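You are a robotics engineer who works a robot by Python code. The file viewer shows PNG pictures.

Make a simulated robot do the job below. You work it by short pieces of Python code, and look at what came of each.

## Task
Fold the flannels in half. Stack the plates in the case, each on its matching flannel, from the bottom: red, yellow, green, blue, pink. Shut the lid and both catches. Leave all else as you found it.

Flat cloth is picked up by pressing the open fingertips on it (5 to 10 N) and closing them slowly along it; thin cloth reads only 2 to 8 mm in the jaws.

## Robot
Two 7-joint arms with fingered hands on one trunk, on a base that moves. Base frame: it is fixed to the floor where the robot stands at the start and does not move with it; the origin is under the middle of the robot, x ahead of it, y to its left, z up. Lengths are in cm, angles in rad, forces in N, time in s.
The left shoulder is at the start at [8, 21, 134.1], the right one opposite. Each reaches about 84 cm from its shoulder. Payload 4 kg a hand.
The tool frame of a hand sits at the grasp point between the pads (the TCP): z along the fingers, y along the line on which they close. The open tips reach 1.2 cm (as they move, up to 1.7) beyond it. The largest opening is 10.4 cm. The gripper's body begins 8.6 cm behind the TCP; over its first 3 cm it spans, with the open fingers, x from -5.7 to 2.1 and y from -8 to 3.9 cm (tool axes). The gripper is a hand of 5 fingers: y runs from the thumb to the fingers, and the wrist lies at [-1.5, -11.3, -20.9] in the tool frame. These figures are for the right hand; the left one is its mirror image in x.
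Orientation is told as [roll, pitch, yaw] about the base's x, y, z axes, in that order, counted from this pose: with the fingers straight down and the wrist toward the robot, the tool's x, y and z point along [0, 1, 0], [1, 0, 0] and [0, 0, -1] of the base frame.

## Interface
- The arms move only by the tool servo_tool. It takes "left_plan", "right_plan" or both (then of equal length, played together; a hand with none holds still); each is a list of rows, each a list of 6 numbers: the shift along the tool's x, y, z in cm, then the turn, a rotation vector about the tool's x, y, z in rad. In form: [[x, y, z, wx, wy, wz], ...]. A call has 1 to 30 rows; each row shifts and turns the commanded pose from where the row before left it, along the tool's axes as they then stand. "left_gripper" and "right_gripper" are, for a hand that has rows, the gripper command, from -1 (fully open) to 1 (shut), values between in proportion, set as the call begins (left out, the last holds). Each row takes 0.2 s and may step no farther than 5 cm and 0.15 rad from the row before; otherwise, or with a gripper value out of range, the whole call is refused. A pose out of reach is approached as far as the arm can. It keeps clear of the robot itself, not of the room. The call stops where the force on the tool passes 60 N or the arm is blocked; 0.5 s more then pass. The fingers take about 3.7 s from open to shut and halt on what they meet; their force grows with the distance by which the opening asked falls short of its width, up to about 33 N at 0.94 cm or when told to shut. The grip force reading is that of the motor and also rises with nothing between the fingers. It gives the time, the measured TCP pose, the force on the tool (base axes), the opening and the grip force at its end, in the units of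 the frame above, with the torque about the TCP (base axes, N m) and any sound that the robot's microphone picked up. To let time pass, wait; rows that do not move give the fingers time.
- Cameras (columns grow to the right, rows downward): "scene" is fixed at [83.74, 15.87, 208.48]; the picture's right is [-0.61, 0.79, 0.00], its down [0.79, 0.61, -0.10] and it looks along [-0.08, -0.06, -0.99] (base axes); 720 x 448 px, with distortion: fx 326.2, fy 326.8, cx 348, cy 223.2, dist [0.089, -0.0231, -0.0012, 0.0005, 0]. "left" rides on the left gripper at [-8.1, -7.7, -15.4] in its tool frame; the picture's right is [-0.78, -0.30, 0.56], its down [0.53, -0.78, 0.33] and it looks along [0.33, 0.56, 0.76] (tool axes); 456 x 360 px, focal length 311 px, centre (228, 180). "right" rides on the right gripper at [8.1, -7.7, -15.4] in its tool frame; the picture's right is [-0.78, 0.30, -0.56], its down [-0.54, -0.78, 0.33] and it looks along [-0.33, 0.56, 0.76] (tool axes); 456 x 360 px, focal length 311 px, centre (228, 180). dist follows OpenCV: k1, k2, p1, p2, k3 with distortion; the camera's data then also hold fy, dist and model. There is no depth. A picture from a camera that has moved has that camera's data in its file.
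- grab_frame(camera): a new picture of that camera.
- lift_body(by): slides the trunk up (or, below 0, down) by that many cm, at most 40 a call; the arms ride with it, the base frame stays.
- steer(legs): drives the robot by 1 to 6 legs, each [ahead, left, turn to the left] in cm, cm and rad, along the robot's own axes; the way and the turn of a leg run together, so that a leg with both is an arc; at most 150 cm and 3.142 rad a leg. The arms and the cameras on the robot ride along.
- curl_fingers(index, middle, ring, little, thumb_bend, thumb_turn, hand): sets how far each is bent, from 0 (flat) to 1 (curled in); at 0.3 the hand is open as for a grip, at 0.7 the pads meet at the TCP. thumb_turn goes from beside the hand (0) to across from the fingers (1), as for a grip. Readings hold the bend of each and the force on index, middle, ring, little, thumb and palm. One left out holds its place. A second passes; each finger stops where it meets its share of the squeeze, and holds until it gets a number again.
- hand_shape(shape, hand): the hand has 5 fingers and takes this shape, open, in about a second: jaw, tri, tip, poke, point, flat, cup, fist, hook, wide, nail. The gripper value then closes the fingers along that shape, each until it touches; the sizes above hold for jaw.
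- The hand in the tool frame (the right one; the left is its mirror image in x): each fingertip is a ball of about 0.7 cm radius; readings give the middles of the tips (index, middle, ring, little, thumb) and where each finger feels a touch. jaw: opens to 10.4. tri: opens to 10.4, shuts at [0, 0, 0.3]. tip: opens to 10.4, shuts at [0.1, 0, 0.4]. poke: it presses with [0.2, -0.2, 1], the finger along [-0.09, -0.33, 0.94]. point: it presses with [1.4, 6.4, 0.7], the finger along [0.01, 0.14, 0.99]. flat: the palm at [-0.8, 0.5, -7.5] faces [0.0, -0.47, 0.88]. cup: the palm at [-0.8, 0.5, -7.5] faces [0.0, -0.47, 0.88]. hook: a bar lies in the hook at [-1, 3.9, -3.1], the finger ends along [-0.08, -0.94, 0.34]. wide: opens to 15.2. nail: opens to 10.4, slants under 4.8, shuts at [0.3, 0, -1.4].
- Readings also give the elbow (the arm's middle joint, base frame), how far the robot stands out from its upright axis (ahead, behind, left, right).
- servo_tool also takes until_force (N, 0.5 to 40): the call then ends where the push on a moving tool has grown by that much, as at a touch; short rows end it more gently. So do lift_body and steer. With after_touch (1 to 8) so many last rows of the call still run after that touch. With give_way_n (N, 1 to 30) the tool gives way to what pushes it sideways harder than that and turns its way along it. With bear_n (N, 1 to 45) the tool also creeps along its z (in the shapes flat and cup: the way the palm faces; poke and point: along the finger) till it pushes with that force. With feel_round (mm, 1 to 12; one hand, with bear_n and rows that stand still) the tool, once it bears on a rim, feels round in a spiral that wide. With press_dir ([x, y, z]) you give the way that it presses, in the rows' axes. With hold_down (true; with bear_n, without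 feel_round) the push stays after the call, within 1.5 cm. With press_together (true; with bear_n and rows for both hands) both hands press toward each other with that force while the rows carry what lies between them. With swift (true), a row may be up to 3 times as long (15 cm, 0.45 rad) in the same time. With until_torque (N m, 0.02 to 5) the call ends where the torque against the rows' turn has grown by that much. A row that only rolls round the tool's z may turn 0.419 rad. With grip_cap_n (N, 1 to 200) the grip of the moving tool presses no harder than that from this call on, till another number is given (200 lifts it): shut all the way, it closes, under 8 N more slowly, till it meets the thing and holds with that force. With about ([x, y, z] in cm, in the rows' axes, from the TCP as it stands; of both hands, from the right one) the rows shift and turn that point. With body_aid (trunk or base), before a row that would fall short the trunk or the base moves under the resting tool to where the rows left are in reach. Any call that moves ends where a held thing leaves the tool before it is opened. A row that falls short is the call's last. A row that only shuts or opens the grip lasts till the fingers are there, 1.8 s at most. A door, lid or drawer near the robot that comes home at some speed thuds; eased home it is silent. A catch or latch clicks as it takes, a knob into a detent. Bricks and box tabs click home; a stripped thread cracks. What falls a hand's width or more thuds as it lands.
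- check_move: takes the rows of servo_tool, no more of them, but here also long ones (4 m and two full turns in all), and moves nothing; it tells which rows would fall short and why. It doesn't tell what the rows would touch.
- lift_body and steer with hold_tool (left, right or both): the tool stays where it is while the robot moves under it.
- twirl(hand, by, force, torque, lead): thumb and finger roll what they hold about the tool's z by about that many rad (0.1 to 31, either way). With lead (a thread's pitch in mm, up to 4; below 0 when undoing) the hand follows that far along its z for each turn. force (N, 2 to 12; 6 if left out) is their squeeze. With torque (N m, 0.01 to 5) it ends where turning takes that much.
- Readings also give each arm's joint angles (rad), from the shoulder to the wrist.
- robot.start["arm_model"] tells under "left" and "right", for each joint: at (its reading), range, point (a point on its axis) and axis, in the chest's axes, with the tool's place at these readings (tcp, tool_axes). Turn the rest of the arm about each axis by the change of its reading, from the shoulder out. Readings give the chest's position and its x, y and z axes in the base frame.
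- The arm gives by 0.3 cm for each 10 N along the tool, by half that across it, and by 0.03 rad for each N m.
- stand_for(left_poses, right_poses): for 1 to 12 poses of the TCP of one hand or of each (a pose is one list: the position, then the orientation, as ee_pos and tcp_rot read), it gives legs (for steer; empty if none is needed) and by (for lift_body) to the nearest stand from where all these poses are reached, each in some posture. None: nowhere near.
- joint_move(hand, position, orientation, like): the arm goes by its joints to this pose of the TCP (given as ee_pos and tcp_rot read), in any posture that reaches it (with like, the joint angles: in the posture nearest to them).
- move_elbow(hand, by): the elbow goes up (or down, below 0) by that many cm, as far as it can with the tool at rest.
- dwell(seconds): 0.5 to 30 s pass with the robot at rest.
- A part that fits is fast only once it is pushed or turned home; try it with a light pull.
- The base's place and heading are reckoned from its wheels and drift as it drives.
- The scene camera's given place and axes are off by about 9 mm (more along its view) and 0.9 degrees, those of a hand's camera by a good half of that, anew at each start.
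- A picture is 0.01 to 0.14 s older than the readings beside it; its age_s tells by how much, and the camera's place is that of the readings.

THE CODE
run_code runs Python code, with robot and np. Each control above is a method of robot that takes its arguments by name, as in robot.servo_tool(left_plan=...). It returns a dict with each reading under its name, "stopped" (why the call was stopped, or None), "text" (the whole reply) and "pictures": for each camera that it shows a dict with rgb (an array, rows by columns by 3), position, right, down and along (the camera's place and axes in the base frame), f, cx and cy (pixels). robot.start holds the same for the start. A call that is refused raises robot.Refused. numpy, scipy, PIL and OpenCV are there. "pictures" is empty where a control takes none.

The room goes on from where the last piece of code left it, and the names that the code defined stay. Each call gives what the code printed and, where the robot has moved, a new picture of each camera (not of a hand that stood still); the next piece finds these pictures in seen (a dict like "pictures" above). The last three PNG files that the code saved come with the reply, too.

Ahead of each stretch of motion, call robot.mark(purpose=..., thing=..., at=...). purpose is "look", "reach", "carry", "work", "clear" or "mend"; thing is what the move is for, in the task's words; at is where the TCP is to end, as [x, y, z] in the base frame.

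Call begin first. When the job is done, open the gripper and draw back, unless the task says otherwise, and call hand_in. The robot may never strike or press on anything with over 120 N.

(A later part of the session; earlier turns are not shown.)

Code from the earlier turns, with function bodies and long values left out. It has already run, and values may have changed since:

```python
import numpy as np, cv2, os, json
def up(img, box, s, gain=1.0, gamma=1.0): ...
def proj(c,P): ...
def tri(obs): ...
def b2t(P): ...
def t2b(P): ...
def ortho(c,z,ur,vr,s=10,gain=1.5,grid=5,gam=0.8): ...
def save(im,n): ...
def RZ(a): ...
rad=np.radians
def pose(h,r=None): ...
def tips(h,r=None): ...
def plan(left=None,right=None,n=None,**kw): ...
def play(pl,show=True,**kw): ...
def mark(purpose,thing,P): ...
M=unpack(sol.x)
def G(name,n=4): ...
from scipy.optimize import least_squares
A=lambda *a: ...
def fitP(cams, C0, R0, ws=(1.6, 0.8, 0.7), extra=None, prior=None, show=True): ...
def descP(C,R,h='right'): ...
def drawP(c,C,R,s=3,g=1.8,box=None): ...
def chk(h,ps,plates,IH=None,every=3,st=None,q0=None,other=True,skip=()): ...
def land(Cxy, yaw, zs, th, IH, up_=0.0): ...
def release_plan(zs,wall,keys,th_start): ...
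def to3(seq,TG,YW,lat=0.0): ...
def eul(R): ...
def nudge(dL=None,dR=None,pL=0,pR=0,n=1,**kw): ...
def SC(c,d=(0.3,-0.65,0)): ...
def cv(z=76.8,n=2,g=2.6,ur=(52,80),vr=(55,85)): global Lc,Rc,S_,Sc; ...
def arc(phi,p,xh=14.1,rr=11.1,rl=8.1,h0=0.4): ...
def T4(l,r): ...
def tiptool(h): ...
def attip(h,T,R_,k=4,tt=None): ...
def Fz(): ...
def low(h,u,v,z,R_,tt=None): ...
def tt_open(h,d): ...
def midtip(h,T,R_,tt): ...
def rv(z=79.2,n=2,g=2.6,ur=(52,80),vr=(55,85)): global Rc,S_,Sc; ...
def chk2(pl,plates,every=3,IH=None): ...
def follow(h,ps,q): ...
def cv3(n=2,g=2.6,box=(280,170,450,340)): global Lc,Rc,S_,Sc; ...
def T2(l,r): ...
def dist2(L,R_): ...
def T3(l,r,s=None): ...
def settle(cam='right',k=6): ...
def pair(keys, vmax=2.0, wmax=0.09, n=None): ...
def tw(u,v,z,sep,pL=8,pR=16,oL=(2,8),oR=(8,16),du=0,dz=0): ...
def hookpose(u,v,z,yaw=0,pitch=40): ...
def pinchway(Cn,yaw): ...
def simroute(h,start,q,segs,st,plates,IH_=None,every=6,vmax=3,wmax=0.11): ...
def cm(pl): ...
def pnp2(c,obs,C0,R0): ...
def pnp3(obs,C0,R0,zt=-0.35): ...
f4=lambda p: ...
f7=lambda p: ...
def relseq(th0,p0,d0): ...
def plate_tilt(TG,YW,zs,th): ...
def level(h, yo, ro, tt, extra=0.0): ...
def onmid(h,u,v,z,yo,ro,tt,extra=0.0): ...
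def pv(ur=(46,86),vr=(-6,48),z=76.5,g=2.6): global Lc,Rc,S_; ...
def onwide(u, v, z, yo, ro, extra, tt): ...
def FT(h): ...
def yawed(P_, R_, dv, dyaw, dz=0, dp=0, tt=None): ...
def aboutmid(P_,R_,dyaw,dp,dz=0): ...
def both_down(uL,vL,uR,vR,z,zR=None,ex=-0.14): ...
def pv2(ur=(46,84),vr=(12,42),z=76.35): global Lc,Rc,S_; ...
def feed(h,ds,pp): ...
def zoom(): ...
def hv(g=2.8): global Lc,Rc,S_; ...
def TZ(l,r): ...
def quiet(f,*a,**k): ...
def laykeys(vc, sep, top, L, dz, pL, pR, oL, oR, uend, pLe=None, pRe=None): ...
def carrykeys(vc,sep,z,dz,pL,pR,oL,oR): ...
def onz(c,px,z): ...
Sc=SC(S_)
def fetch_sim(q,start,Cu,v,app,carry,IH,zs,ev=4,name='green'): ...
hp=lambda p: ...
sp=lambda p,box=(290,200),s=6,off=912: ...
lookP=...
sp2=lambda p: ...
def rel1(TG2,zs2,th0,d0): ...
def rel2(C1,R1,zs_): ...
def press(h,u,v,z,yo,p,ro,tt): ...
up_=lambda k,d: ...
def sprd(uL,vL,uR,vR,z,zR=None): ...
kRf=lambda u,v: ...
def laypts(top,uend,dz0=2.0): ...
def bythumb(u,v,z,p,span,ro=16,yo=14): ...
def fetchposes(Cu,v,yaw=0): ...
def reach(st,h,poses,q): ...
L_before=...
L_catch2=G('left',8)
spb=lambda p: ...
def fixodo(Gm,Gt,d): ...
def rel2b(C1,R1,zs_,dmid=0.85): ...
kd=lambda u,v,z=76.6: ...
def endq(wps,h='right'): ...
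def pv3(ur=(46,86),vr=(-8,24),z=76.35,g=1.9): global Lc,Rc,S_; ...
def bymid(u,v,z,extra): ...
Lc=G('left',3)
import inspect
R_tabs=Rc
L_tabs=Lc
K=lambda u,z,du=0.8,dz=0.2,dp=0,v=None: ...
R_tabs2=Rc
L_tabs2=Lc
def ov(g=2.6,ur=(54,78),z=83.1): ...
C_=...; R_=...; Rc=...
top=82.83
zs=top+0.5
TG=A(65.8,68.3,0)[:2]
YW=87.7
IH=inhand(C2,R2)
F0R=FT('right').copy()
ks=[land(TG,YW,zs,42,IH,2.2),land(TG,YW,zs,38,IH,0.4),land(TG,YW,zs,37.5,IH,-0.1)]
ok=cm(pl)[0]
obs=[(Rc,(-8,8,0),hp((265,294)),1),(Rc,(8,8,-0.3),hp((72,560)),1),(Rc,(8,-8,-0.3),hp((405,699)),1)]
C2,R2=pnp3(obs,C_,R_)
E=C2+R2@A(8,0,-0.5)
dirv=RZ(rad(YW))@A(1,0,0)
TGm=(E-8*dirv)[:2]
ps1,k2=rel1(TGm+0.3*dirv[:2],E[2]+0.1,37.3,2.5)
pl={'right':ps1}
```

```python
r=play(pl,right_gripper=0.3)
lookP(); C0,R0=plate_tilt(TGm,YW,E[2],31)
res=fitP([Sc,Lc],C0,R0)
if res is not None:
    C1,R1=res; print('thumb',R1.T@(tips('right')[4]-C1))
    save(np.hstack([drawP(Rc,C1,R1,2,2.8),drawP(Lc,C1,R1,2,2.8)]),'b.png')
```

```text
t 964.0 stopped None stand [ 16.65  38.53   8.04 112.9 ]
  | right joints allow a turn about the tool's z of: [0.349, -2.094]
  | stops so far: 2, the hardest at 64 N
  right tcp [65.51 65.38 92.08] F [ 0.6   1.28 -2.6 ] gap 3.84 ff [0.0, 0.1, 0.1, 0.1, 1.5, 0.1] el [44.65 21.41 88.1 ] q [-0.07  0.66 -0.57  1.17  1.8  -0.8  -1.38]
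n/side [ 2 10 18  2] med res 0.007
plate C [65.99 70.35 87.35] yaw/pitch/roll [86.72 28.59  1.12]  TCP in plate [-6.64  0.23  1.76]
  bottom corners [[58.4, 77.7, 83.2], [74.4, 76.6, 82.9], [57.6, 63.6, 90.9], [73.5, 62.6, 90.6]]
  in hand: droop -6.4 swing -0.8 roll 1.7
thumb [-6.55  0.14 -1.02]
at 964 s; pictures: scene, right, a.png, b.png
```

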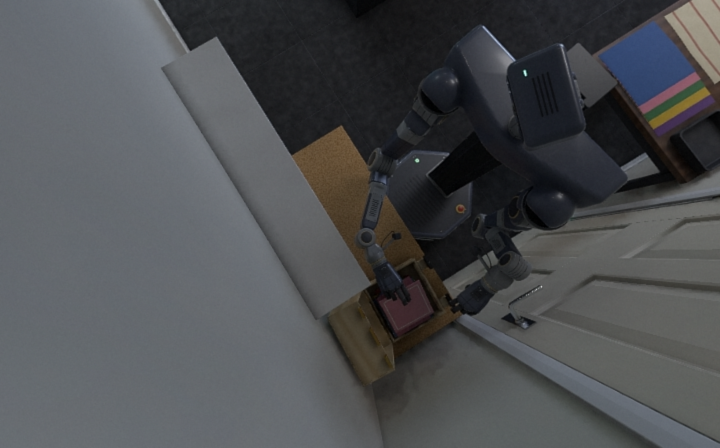

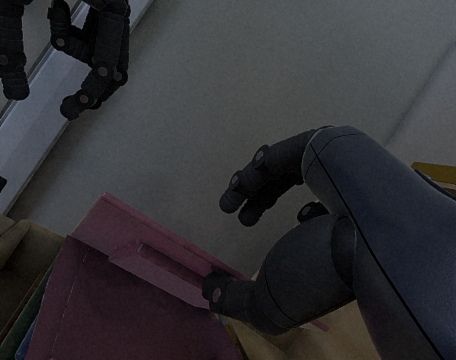

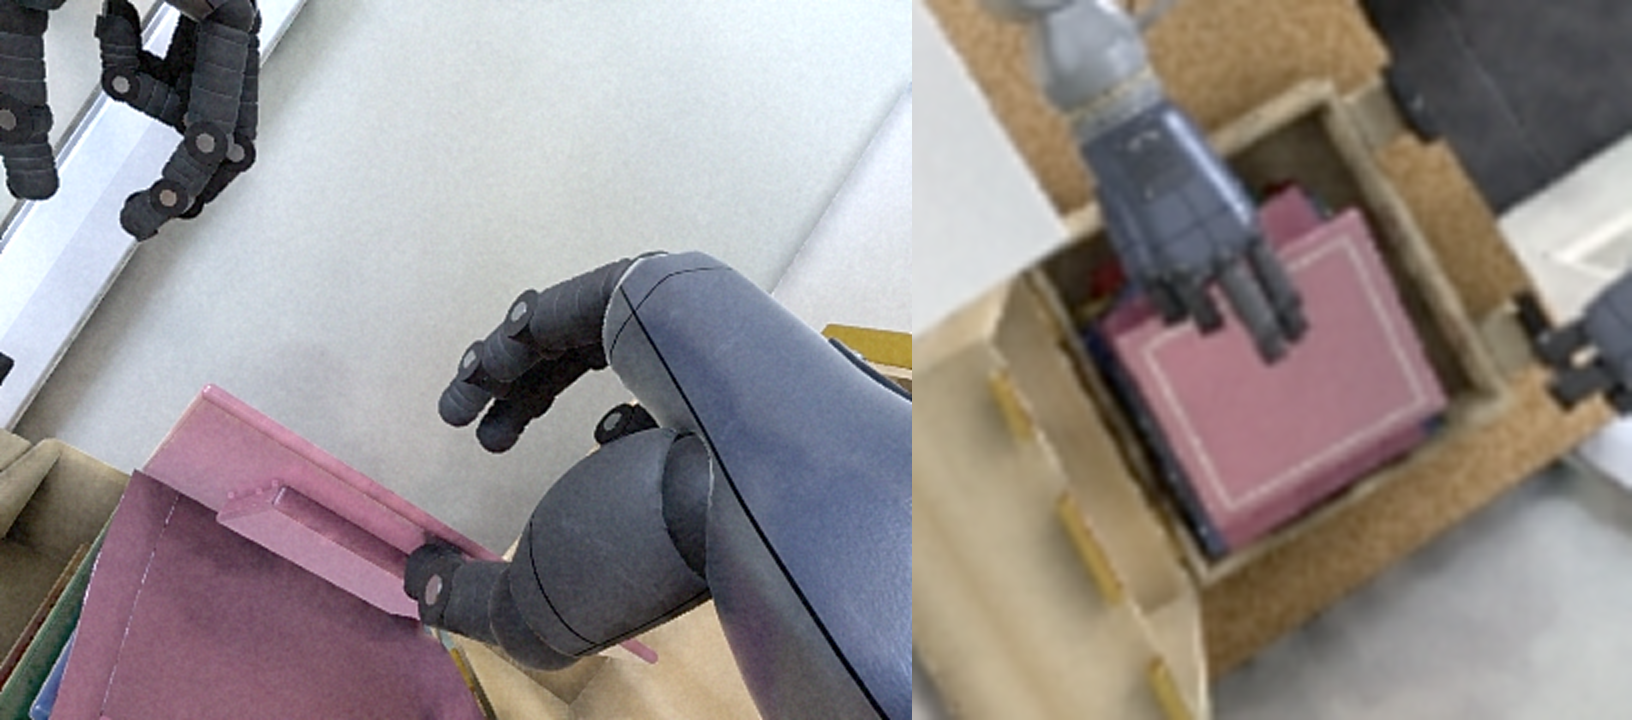

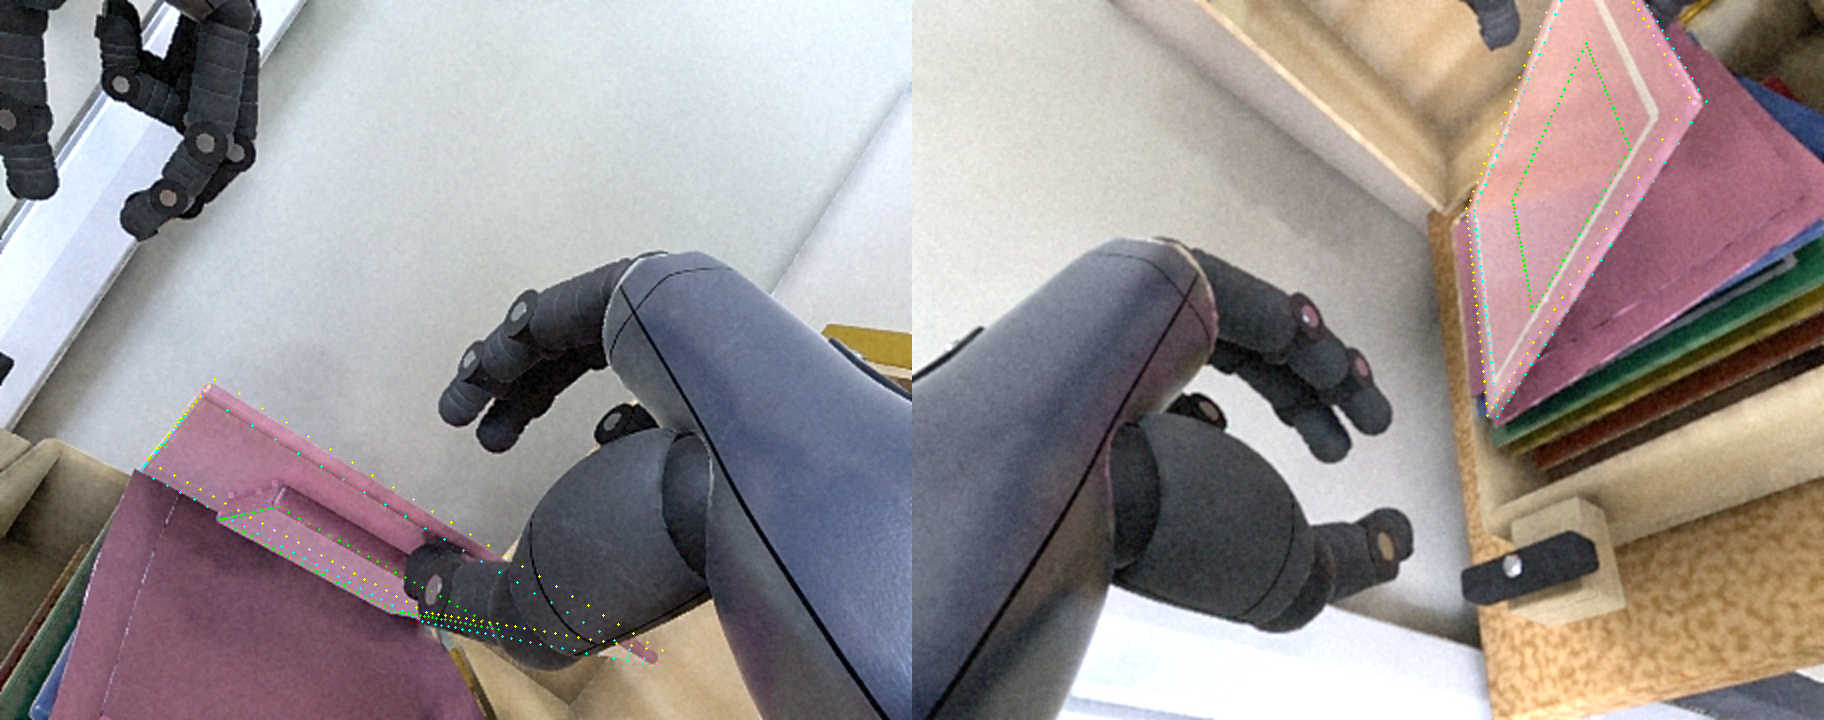

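```python
ps2=rel2b(C1,R1,top+0.22); pl={'right':ps2}
ok=cm(pl)[0]; print(len(ps2),ok); q=chk('right',ps2,{},None,3)
for p in ps2[::3]: print(p[0].round(2),np.round(eul(p[1]),1))
```

```text
TG [65.91 69.14] yaw 86.71923829281486 d0 1.4519205166298006 thumb in plate [-6.55  0.14 -1.02]
start offset [-0.04  0.11  0.37]
19 every row is in reach
 0 [65.5 65.7 91.8] q [-0.1  0.7 -0.6  1.1  1.8 -0.8 -1.3] dq0.07  hand 7.1 lidmid#5 
 3 [65.6 65.8 90.8] q [-0.   0.8 -0.7  1.2  1.5 -0.8 -1. ] dq0.10  hand 6.5 shelf#2 
 6 [65.6 65.8 89. ] q [-0.   0.9 -0.8  1.1  1.4 -0.8 -0.8] dq0.06  hand 4.9 shelf#2 
 9 [65.6 65.7 86.9] q [-0.1  1.  -0.9  1.1  1.3 -0.9 -0.7] dq0.04  hand 4.0 shelf#2 
12 [65.6 65.4 85.6] q [-0.1  1.  -0.9  1.   1.2 -1.  -0.6] dq0.01  hand 3.4 shelf#2 
15 [65.5 64.9 85.2] q [-0.1  1.  -0.9  1.   1.2 -1.  -0.6] dq0.01  hand 3.2 shelf#2 
18 [65.5 64.2 85.2] q [-0.1  1.  -0.9  1.   1.2 -1.  -0.6] dq0.01  hand 2.9 cR#11 
[65.54 65.68 91.76] [ 88 -52   0]
[65.56 65.81 90.77] [ 87 -41   0]
[65.58 65.76 89.01] [ 87 -30   0]
[65.58 65.75 86.93] [ 87 -21   0]
[65.55 65.37 85.56] [ 87 -14   0]
[65.53 64.88 85.19] [ 87 -11   0]
[65.52 64.21 85.18] [ 87 -11   0]
at 964 s; pictures: scene
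```

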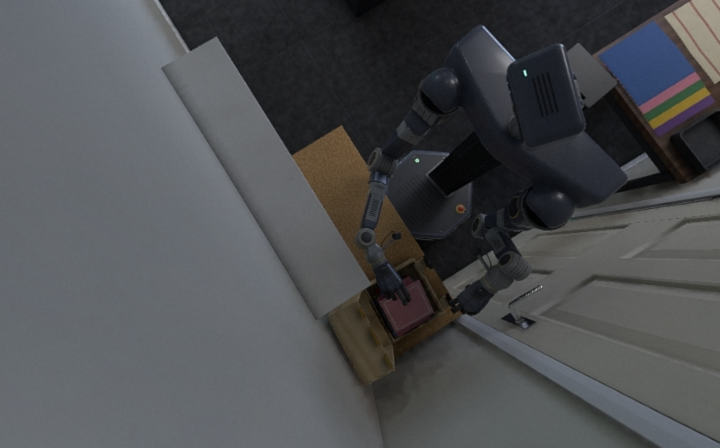

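```python
r=play(pl,right_gripper=-0.4)
lookP(); res=fitP([Sc,Lc],A(66,69.6,84.2),RZ(rad(87)))
if res is not None:
    C3,R3=res; print('tips',np.round((tips('right')-C3)@R3,2)[[0,1,4]])
    save(np.hstack([drawP(Rc,C3,R3,2,2.8),drawP(Lc,C3,R3,2,2.8)]),'b.png')
```

```text
t 968.4 stopped None stand [ 16.65  38.53   8.04 112.8 ]
  | right joints allow a turn about the tool's z of: [2.618, -0.873]
  | stops so far: 2, the hardest at 64 N
  right tcp [65.53 64.18 85.21] F [-0.15  1.01  0.7 ] gap 7.2 ff [0.0, 0.0, 0.1, 0.0, 0.1, 0.0] el [52.73 22.93 96.5 ] q [-0.08  1.03 -0.96  1.08  1.2  -1.02 -0.55]
n/side [22 22 22 15] med res 0.009
plate C [66.04 70.35 84.26] yaw/pitch/roll [86.58 -0.57  1.22]  TCP in plate [-6.18  0.15  1.01]
  bottom corners [[58.5, 78.8, 84.0], [74.5, 77.9, 83.7], [57.6, 62.8, 83.8], [73.5, 61.9, 83.5]]
  in hand: droop -79.8 swing -0.4 roll 0.6
tips [[ -1.83   1.11   1.4 ]
 [ -1.86  -0.68   1.44]
 [-10.55   0.09  -0.14]]
at 968 s; pictures: scene, right, a.png, b.png
```

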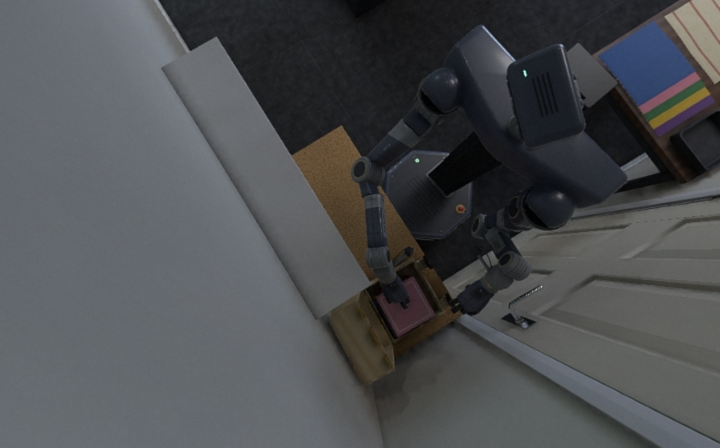

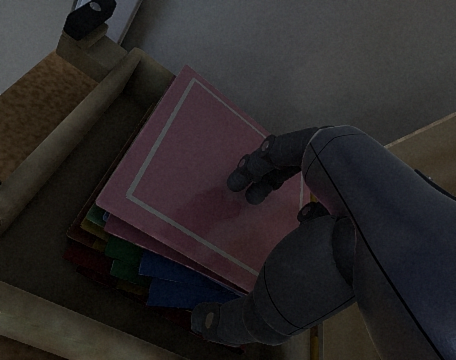

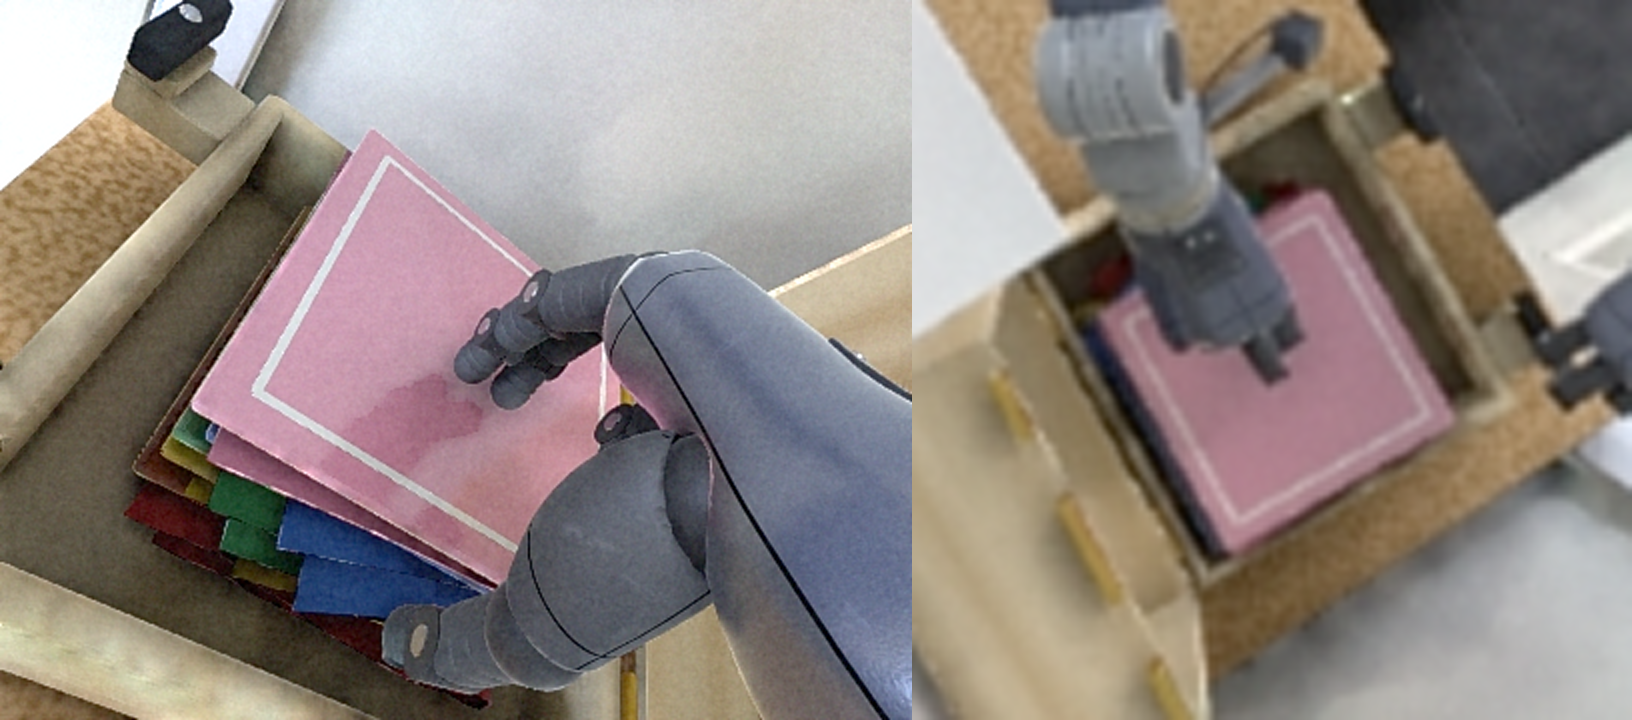

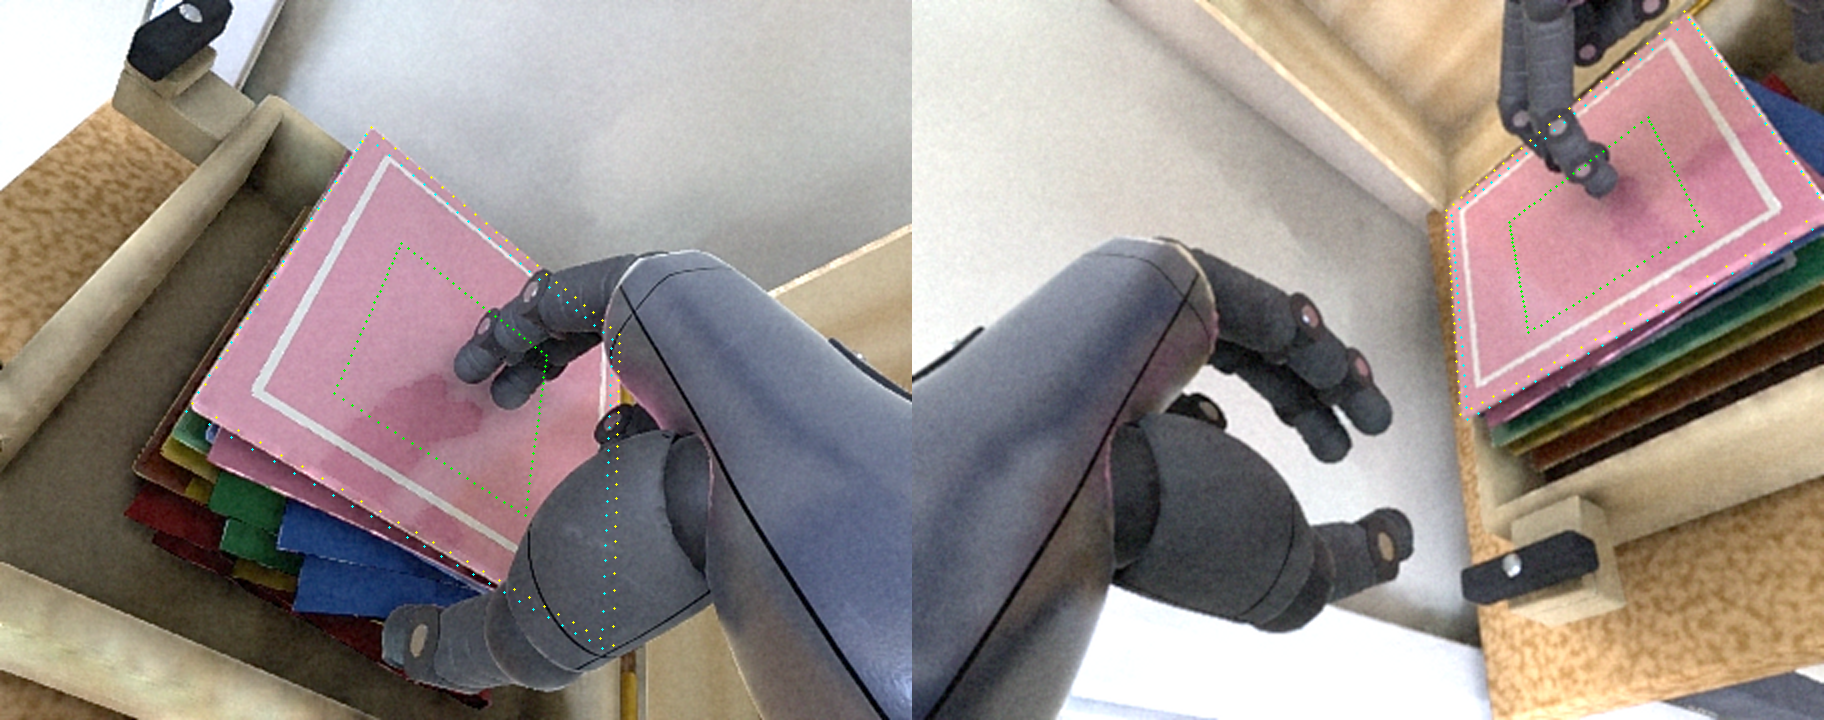

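```python
R_pl=Rc; L_pl=Lc; S_pl=Sc
print(M['case'])
save(np.hstack([up(R_tabs2['rgb'],(170,0,400,180),4,2.8,0.75),up(L_tabs2['rgb'],(80,0,310,180),4,2.8,0.75)]),'a.png')
save(np.hstack([up(R_tabs['rgb'],(170,0,400,180),4,2.8,0.75),up(L_tabs['rgb'],(100,0,330,180),4,2.8,0.75)]),'b.png')
S8=G('scene',8); save(up(S8['rgb'],(315,255,475,395),7,2.4,0.8),'c.png')
```

```text
[65.1  69.3  -0.04 11.55 11.53  0.96 81.4  76.81  1.69 10.83  0.41]
at 968 s; pictures: a.png, b.png, c.png
```

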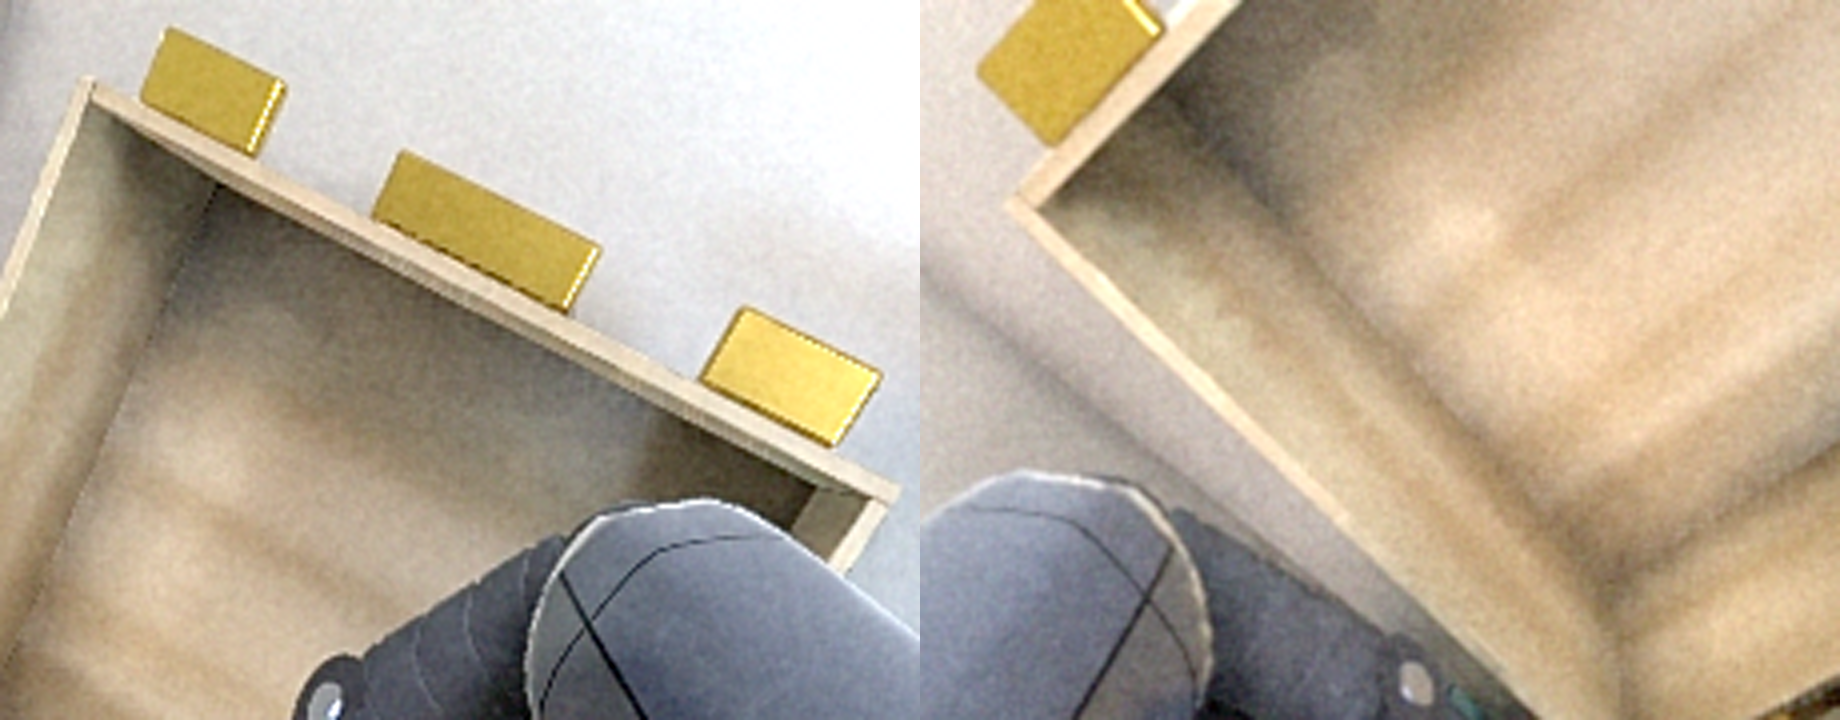

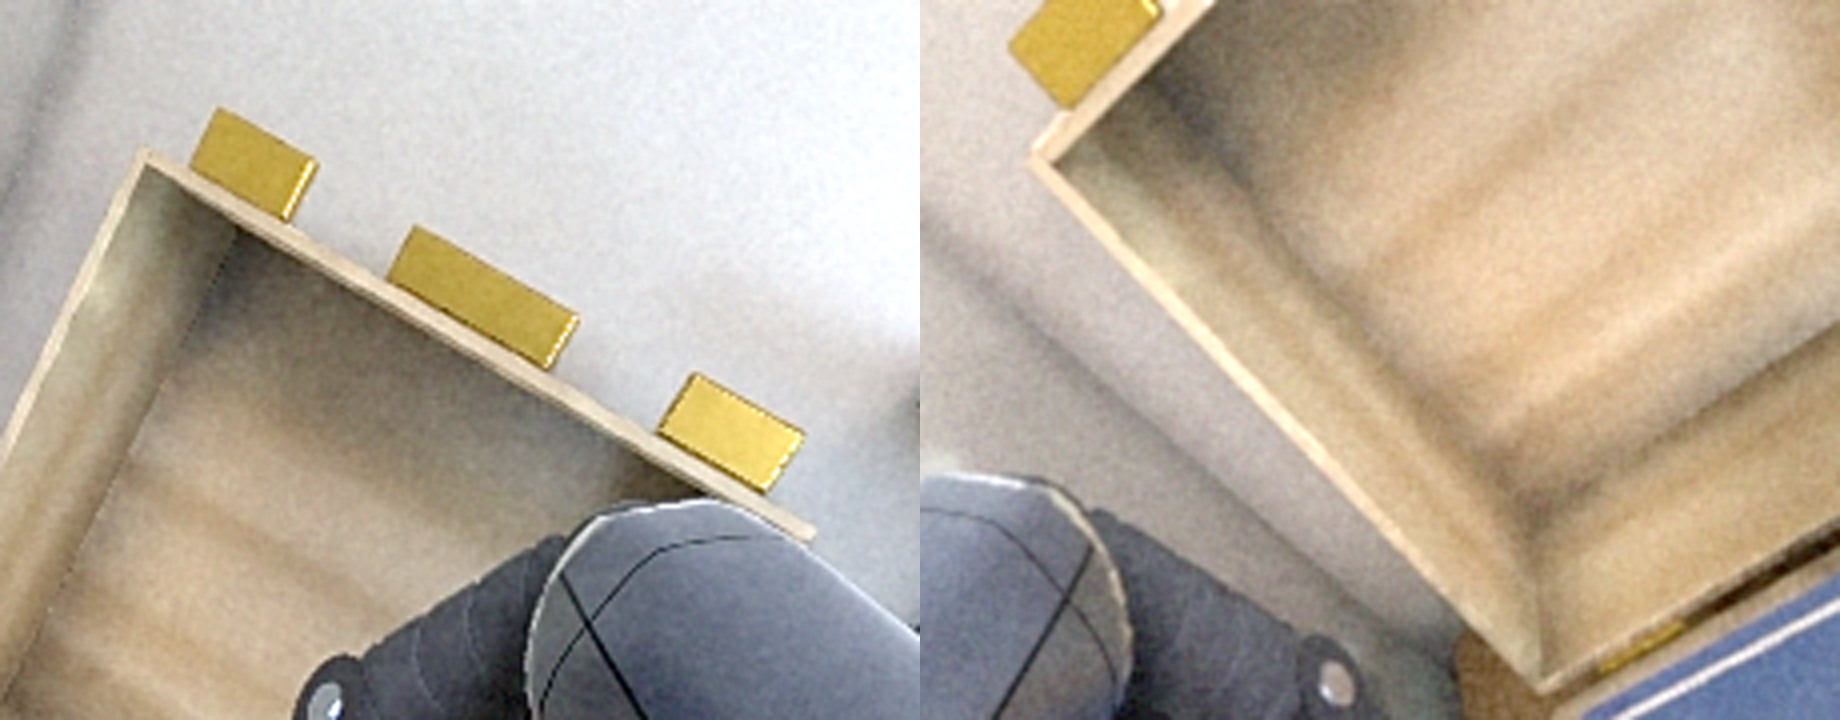

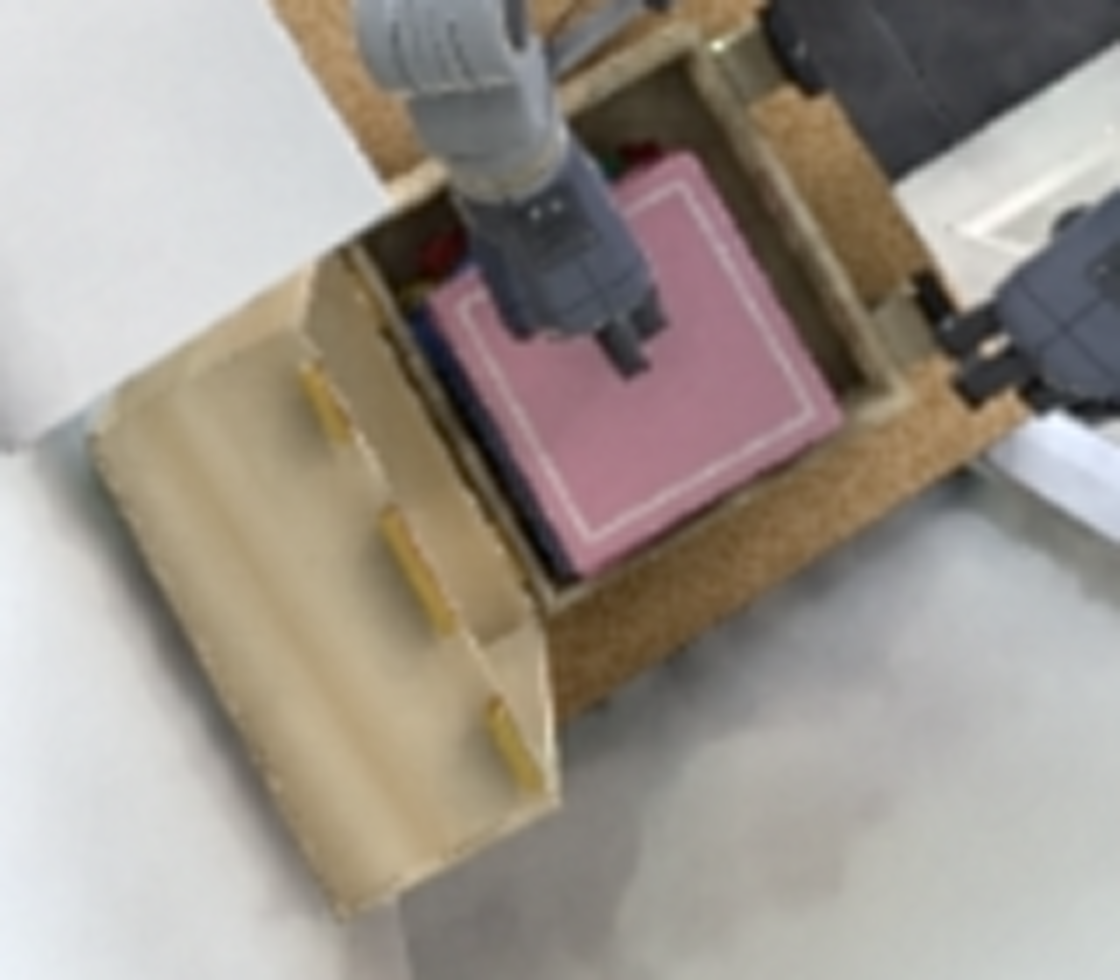

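```python
p4=lambda x,y,x0,off=0,y0=0,s=4:(np.array((x-off,y),float)+.5)/s-.5+np.array((x0,y0))
S8c=SC(S8); p7=lambda x,y:p4(x,y,315,0,255,7)
names=['uc','vc','psi','a','b','xh','zh','z0','al','dp','tl','zt','ym','wm','yo','wo']
x0=np.array([65.1,69.3,-0.04,11.55,11.53,11.96,81.4,81.45,1.72,10.8,2.0,0.4,0,2.5,8.3,1.6])
def lidpt(x,p,al=None):
    d=dict(zip(names,x)); al=d['al'] if al is None else al
    X=p[0]-d['xh']; Z=p[2]-d['zh']
    q=np.array([d['xh']+X*np.cos(al)+Z*np.sin(al),p[1],0]); z=d['zh']-X*np.sin(al)+Z*np.cos(al)
    return RZ(d['psi'])@q+A(d['uc'],d['vc'],z)
def mpt(x,n):
    d=dict(zip(names,x)); a,b,z0=d['a'],d['b'],d['z0']; xt=-a-d['tl']; zt=z0+d['zt']
    T={'FL':(-a,b,z0),'FR':(-a,-b,z0),'BL':(a,b,z0),'BR':(a,-b,z0),'TFL':(-a,b,z0+d['dp']),'TFR':(-a,-b,z0+d['dp']),
       'l1':(xt,d['yo']+d['wo'],zt),'l2':(xt,d['yo']-d['wo'],zt),'m1':(xt,d['ym']+d['wm'],zt),'m2':(xt,d['ym']-d['wm'],zt),'r1':(xt,-d['yo']+d['wo'],zt),'r2':(xt,-d['yo']-d['wo'],zt)}
    if n in T: return lidpt(x,T[n])
    C={'cFL':(-a,b),'cFR':(-a,-b),'cBL':(a,b),'cBR':(a,-b)}[n]
    return RZ(d['psi'])@A(C[0],C[1],0)+A(d['uc'],d['vc'],81.4)
OB=[]
for n,p in dict(FL=(83,75),FR=(901,487),l1=(167,27),l2=(283,81),m1=(400,150),m2=(600,245),r1=(743,306),r2=(882,370)).items(): OB.append((R_tabs2,n,p4(*p,170),1))
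for n,p in dict(FL=(143,148),FR=(816,530),l1=(218,107),l2=(315,160),m1=(415,226),m2=(577,315),r1=(694,372),r2=(805,433)).items(): OB.append((R_tabs,n,p4(*p,170),1))
for n,p in dict(FL=(1007,205),l1=(976,70)).items(): OB.append((L_tabs2,n,p4(*p,80,920),1))
for n,p in dict(FL=(1030,155),l1=(1008,48),BL=(1541,694)).items(): OB.append((L_tabs,n,p4(*p,100,920),1))
OB+=[(L_tabs2,'BL',hp((514,397)),1),(L_tabs2,'cBL',hp((519,418)),0.3),(L_pl,'BL',hp((1446-912,211)),0.7),(R_pl,'cFL',hp((272,95)),0.7)]
for n,p in dict(FL=(558,800),FR=(297,325),TFL=(342,918),TFR=(93,432),cFL=(910,400),cFR=(697,27),cBL=(550,610)).items(): OB.append((S8c,n,p7(*p),1.5))
sig=np.array([1,1,.05,.3,.3,.3,.3,.2,.2,1,1,.3,.3,1,1,1])
def res(x): return np.concatenate([(proj(c,t2b(mpt(x,n)))[0]-U)*w for c,n,U,w in OB]+[(x-x0)/sig*0.7])
s=least_squares(res,x0,loss='soft_l1'); XL=s.x; print({k:round(float(v),2) for k,v in zip(names,XL)},np.degrees(XL[[2,8]]))
for (c,n,U,w),e in zip(OB,s.fun[:2*len(OB)].reshape(-1,2)): print(n,np.round(e/w,1),end='; ')
print(); print({n:mpt(XL,n).round(2).tolist() for n in('FL','FR','TFL','TFR','m1','m2','BL','BR')})
```

```text
{'uc': 65.14, 'vc': 68.77, 'psi': -0.06, 'a': 11.53, 'b': 11.46, 'xh': 12.05, 'zh': 81.58, 'z0': 81.43, 'al': 1.69, 'dp': 10.73, 'tl': 1.95, 'zt': -0.19, 'ym': 0.11, 'wm': 2.73, 'yo': 8.02, 'wo': 1.71} [-3.17 96.76]
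FL [1.3 0.6]; FR [-0.8  0.6]; l1 [1. 0.]; l2 [0.2 0.4]; m1 [ 0.8 -2.1]; m2 [ 0.3 -1.5]; r1 [0.  0.7]; r2 [-0.5  1.6]; FL [ 0.6 -1. ]; FR [-0.2  0. ]; l1 [ 0.6 -0.1]; l2 [0.3 0.2]; m1 [ 0.4 -2.1]; m2 [ 0.7 -1.3]; r1 [0.1 0.7]; r2 [-0.3  0.8]; FL [ 0.1 -0.2]; l1 [0.2 1.2]; FL [-0.7  1.2]; l1 [0.1 0.6]; BL [-0.2 -0. ]; BL [-1.2 -0.4]; cBL [-0.1 -5.5]; BL [-0.7  2.4]; cFL [-1.1  0.8]; FL [0.3 0.1]; FR [ 0.5 -0.3]; TFL [ 0.3 -0.2]; TFR [-0.1  0.8]; cFL [0.7 0.1]; cFR [ 0.2 -0.2]; cBL [-0.7  0.5]; 
{'FL': [80.43, 79.4, 105.01], 'FR': [79.17, 56.51, 105.01], 'TFL': [91.07, 78.82, 103.75], 'TFR': [89.8, 55.92, 103.75], 'm1': [80.0, 70.79, 106.97], 'm2': [79.7, 65.34, 106.97], 'BL': [77.72, 79.55, 82.11], 'BR': [76.46, 56.66, 82.11]}
at 968 s; pictures: none, as the robot has not moved
```

```python
save(np.hstack([up(R_pl['rgb'],(40,0,160,100),8,2.8,0.7),up(L_pl['rgb'],(260,230,380,330),8,2.8,0.7)]),'a.png')
P,e=tri([(R_pl,*hp((191,12))),(L_pl,*hp((1513-912,566)))]); print('screw L',b2t(P).round(2),e)
save(np.hstack([up(L_catch2['rgb'],(160,240,400,360),4,2.8,0.7),up(L_before['rgb'],(200,240,440,360),4,2.8,0.7)]),'b.png')
for c in (L_catch2,L_before,L_pl,R_pl): print(b2t(c['position']).round(2))
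save(ortho(S8c,83,(44,60),(54,86),40,2.6),'c.png')
```

```text
screw L [50.71 77.57 84.43] [array([-1.5,  0.6]), array([-1.4, -0.8])]
[ 40.89  50.5  103.67]
[ 40.8   63.78 103.72]
[ 40.68  63.87 103.51]
[56.43 53.83 99.23]
at 968 s; pictures: a.png, b.png, c.png
```

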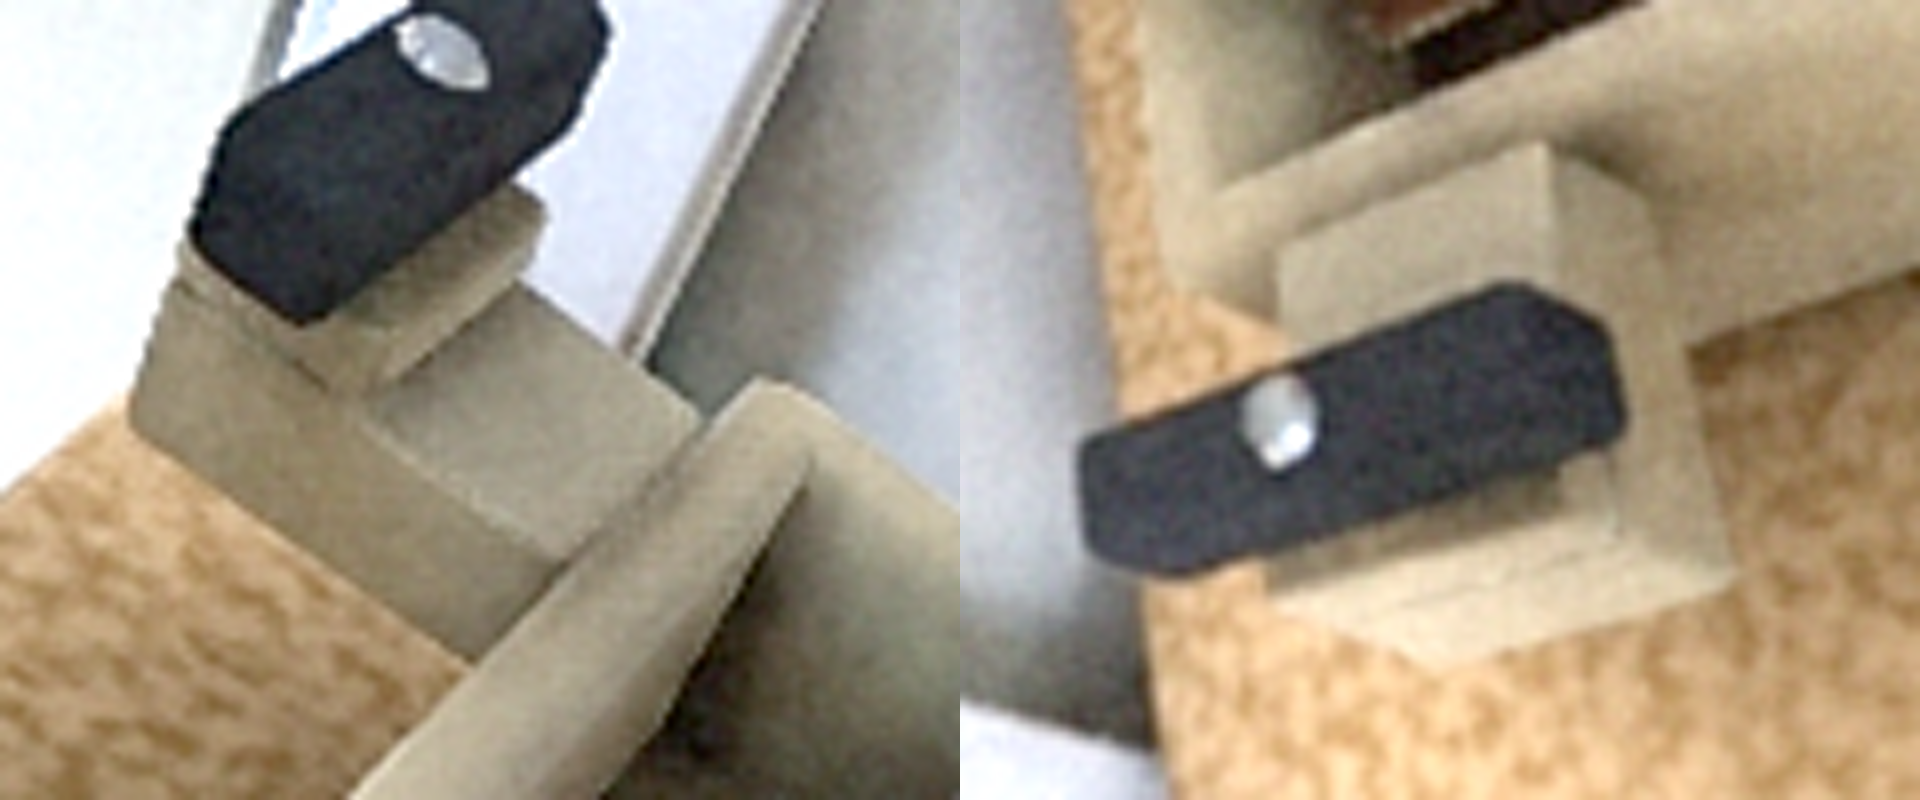

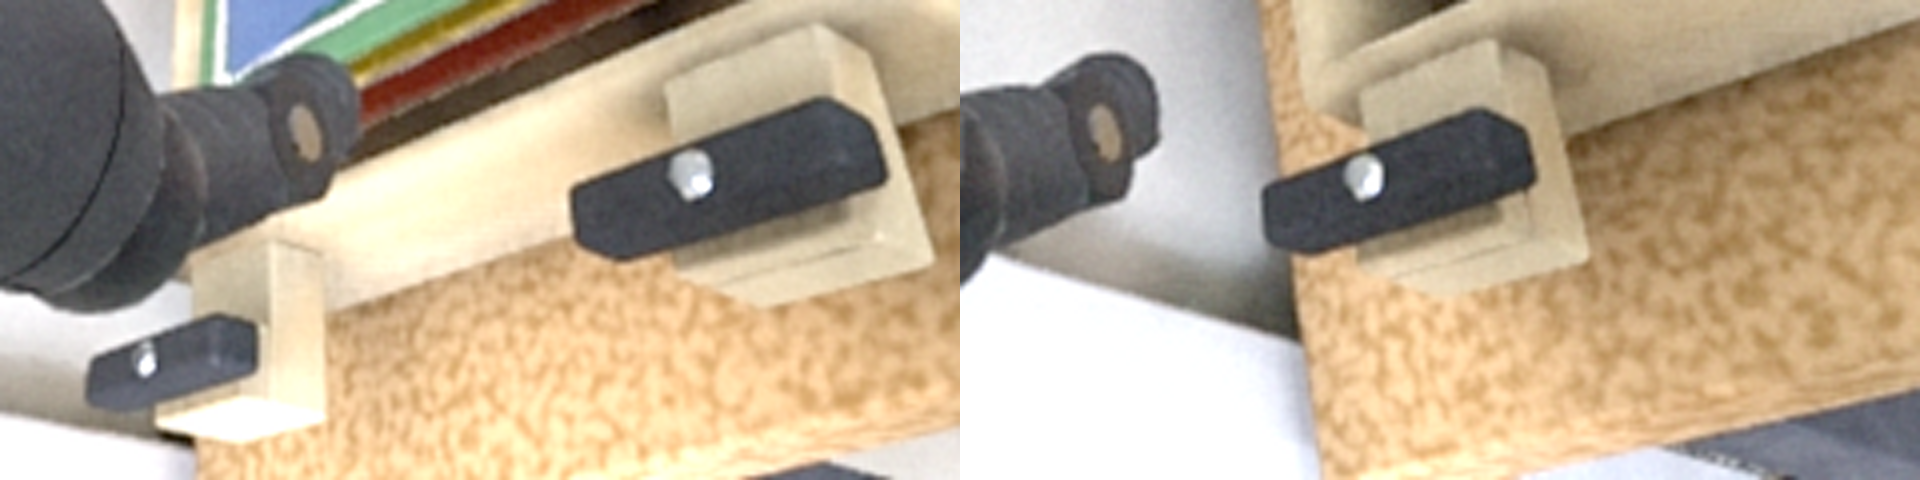

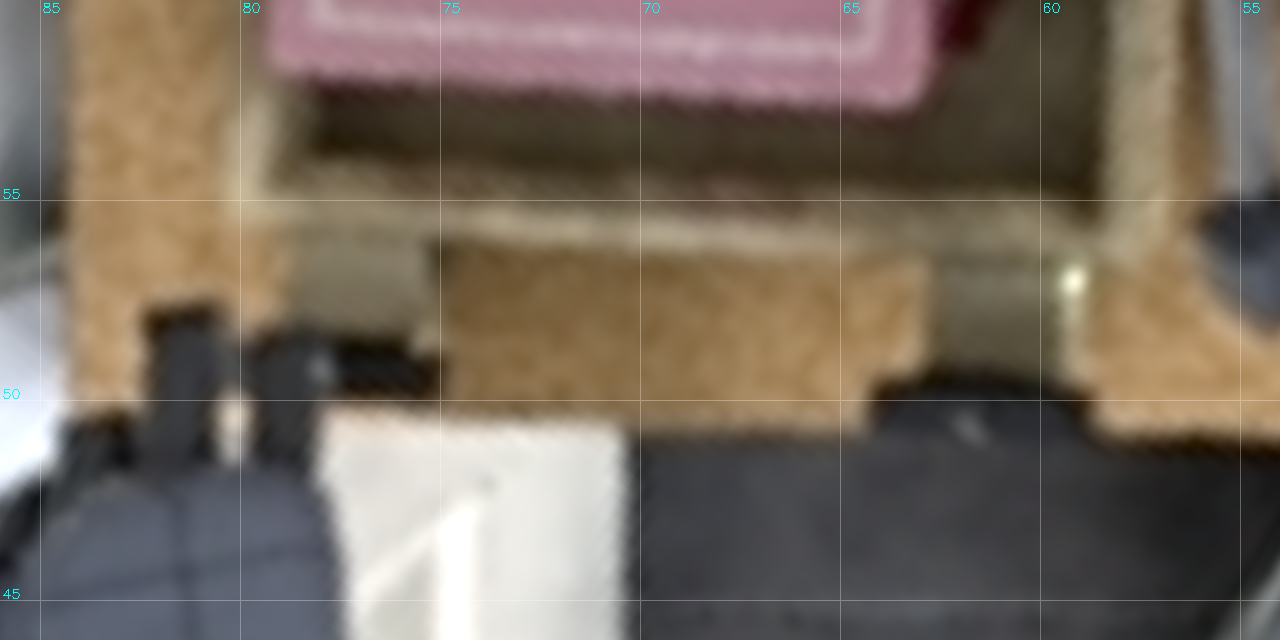

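```python
r8=lambda x,y:p4(x,y,40,0,0,8); l8=lambda x,y:p4(x,y,260,960,230,8)
for n,r_,l_ in (('screw',(442,52),(1280,420)),('bot far',(305,325),(1605,325)),('bot near',(188,240),(1625,430)),('top near',(222,130),(1535,385)),('bracket wall R',(565,562),(1545,143)),('bracket wall L',(700,415),(1280,240)),('brk bottom front',(130,425),(1735,575)),('brk bottom wall',(470,662),(1640,195))):
    P,e=tri([(R_pl,*r8(*r_)),(L_pl,*l8(*l_))]); print(n,b2t(P).round(2),e)
for z in (83.9,84.2):
    print(z,[onz(L_pl,l8(*p),z).tolist() for p in ((1510,282),(1080,440),(1088,548))])
l4=lambda x,y:p4(x,y,160,0,240,4)
for z in (84.4,): print('catch2 screws',onz(L_catch2,l4(690,173),z),onz(L_catch2,l4(147,358),z))
```

```text
screw [50.73 77.55 84.44] [array([-0.8,  0.3]), array([-0.8, -0.4])]
bot far [51.13 74.85 82.94] [array([-1.2,  0.4]), array([-1.1, -0.5])]
bot near [50.07 74.85 83.03] [array([-0.6,  0.2]), array([-0.6, -0.3])]
top near [50.1  74.84 84.29] [array([ 0.3, -0.1]), array([0.3, 0.2])]
bracket wall R [53.82 75.6  81.74] [array([-1.1,  0.5]), array([-1.1, -0.5])]
bracket wall L [53.99 78.92 81.89] [array([-0.4,  0.2]), array([-0.4, -0.2])]
brk bottom front [49.79 75.8  79.96] [array([-1. ,  0.3]), array([-1. , -0.5])]
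brk bottom wall [53.56 75.37 80.27] [array([ 0.3, -0.1]), array([0.3, 0.1])]
83.9 [[51.31, 75.07, 83.9], [51.63, 80.43, 83.9], [50.51, 80.5, 83.9]]
84.2 [[51.15, 74.9, 84.2], [51.46, 80.18, 84.2], [50.36, 80.25, 84.2]]
catch2 screws [50.05 61.42 84.4 ] [50.91 77.36 84.4 ]
at 968 s; pictures: none, as the robot has not moved
```

```python
save(np.hstack([up(R_pl['rgb'],(280,170,360,360),5,2.8,0.7)[:900],up(L_tabs2['rgb'],(230,140,380,240),9,2.8,0.7)]),'a.png')
save(np.hstack([up(R_pl['rgb'],(90,20,190,120),8,2.8,0.7),up(L_pl['rgb'],(260,200,360,300),8,2.8,0.7)]),'b.png')
save(np.hstack([up(L_tabs['rgb'],(230,110,380,210),6,2.8,0.7),up(R_tabs2['rgb'],(190,250,290,350),6,2.8,0.7)]),'c.png')
```

```text
at 968 s; pictures: a.png, b.png, c.png
```

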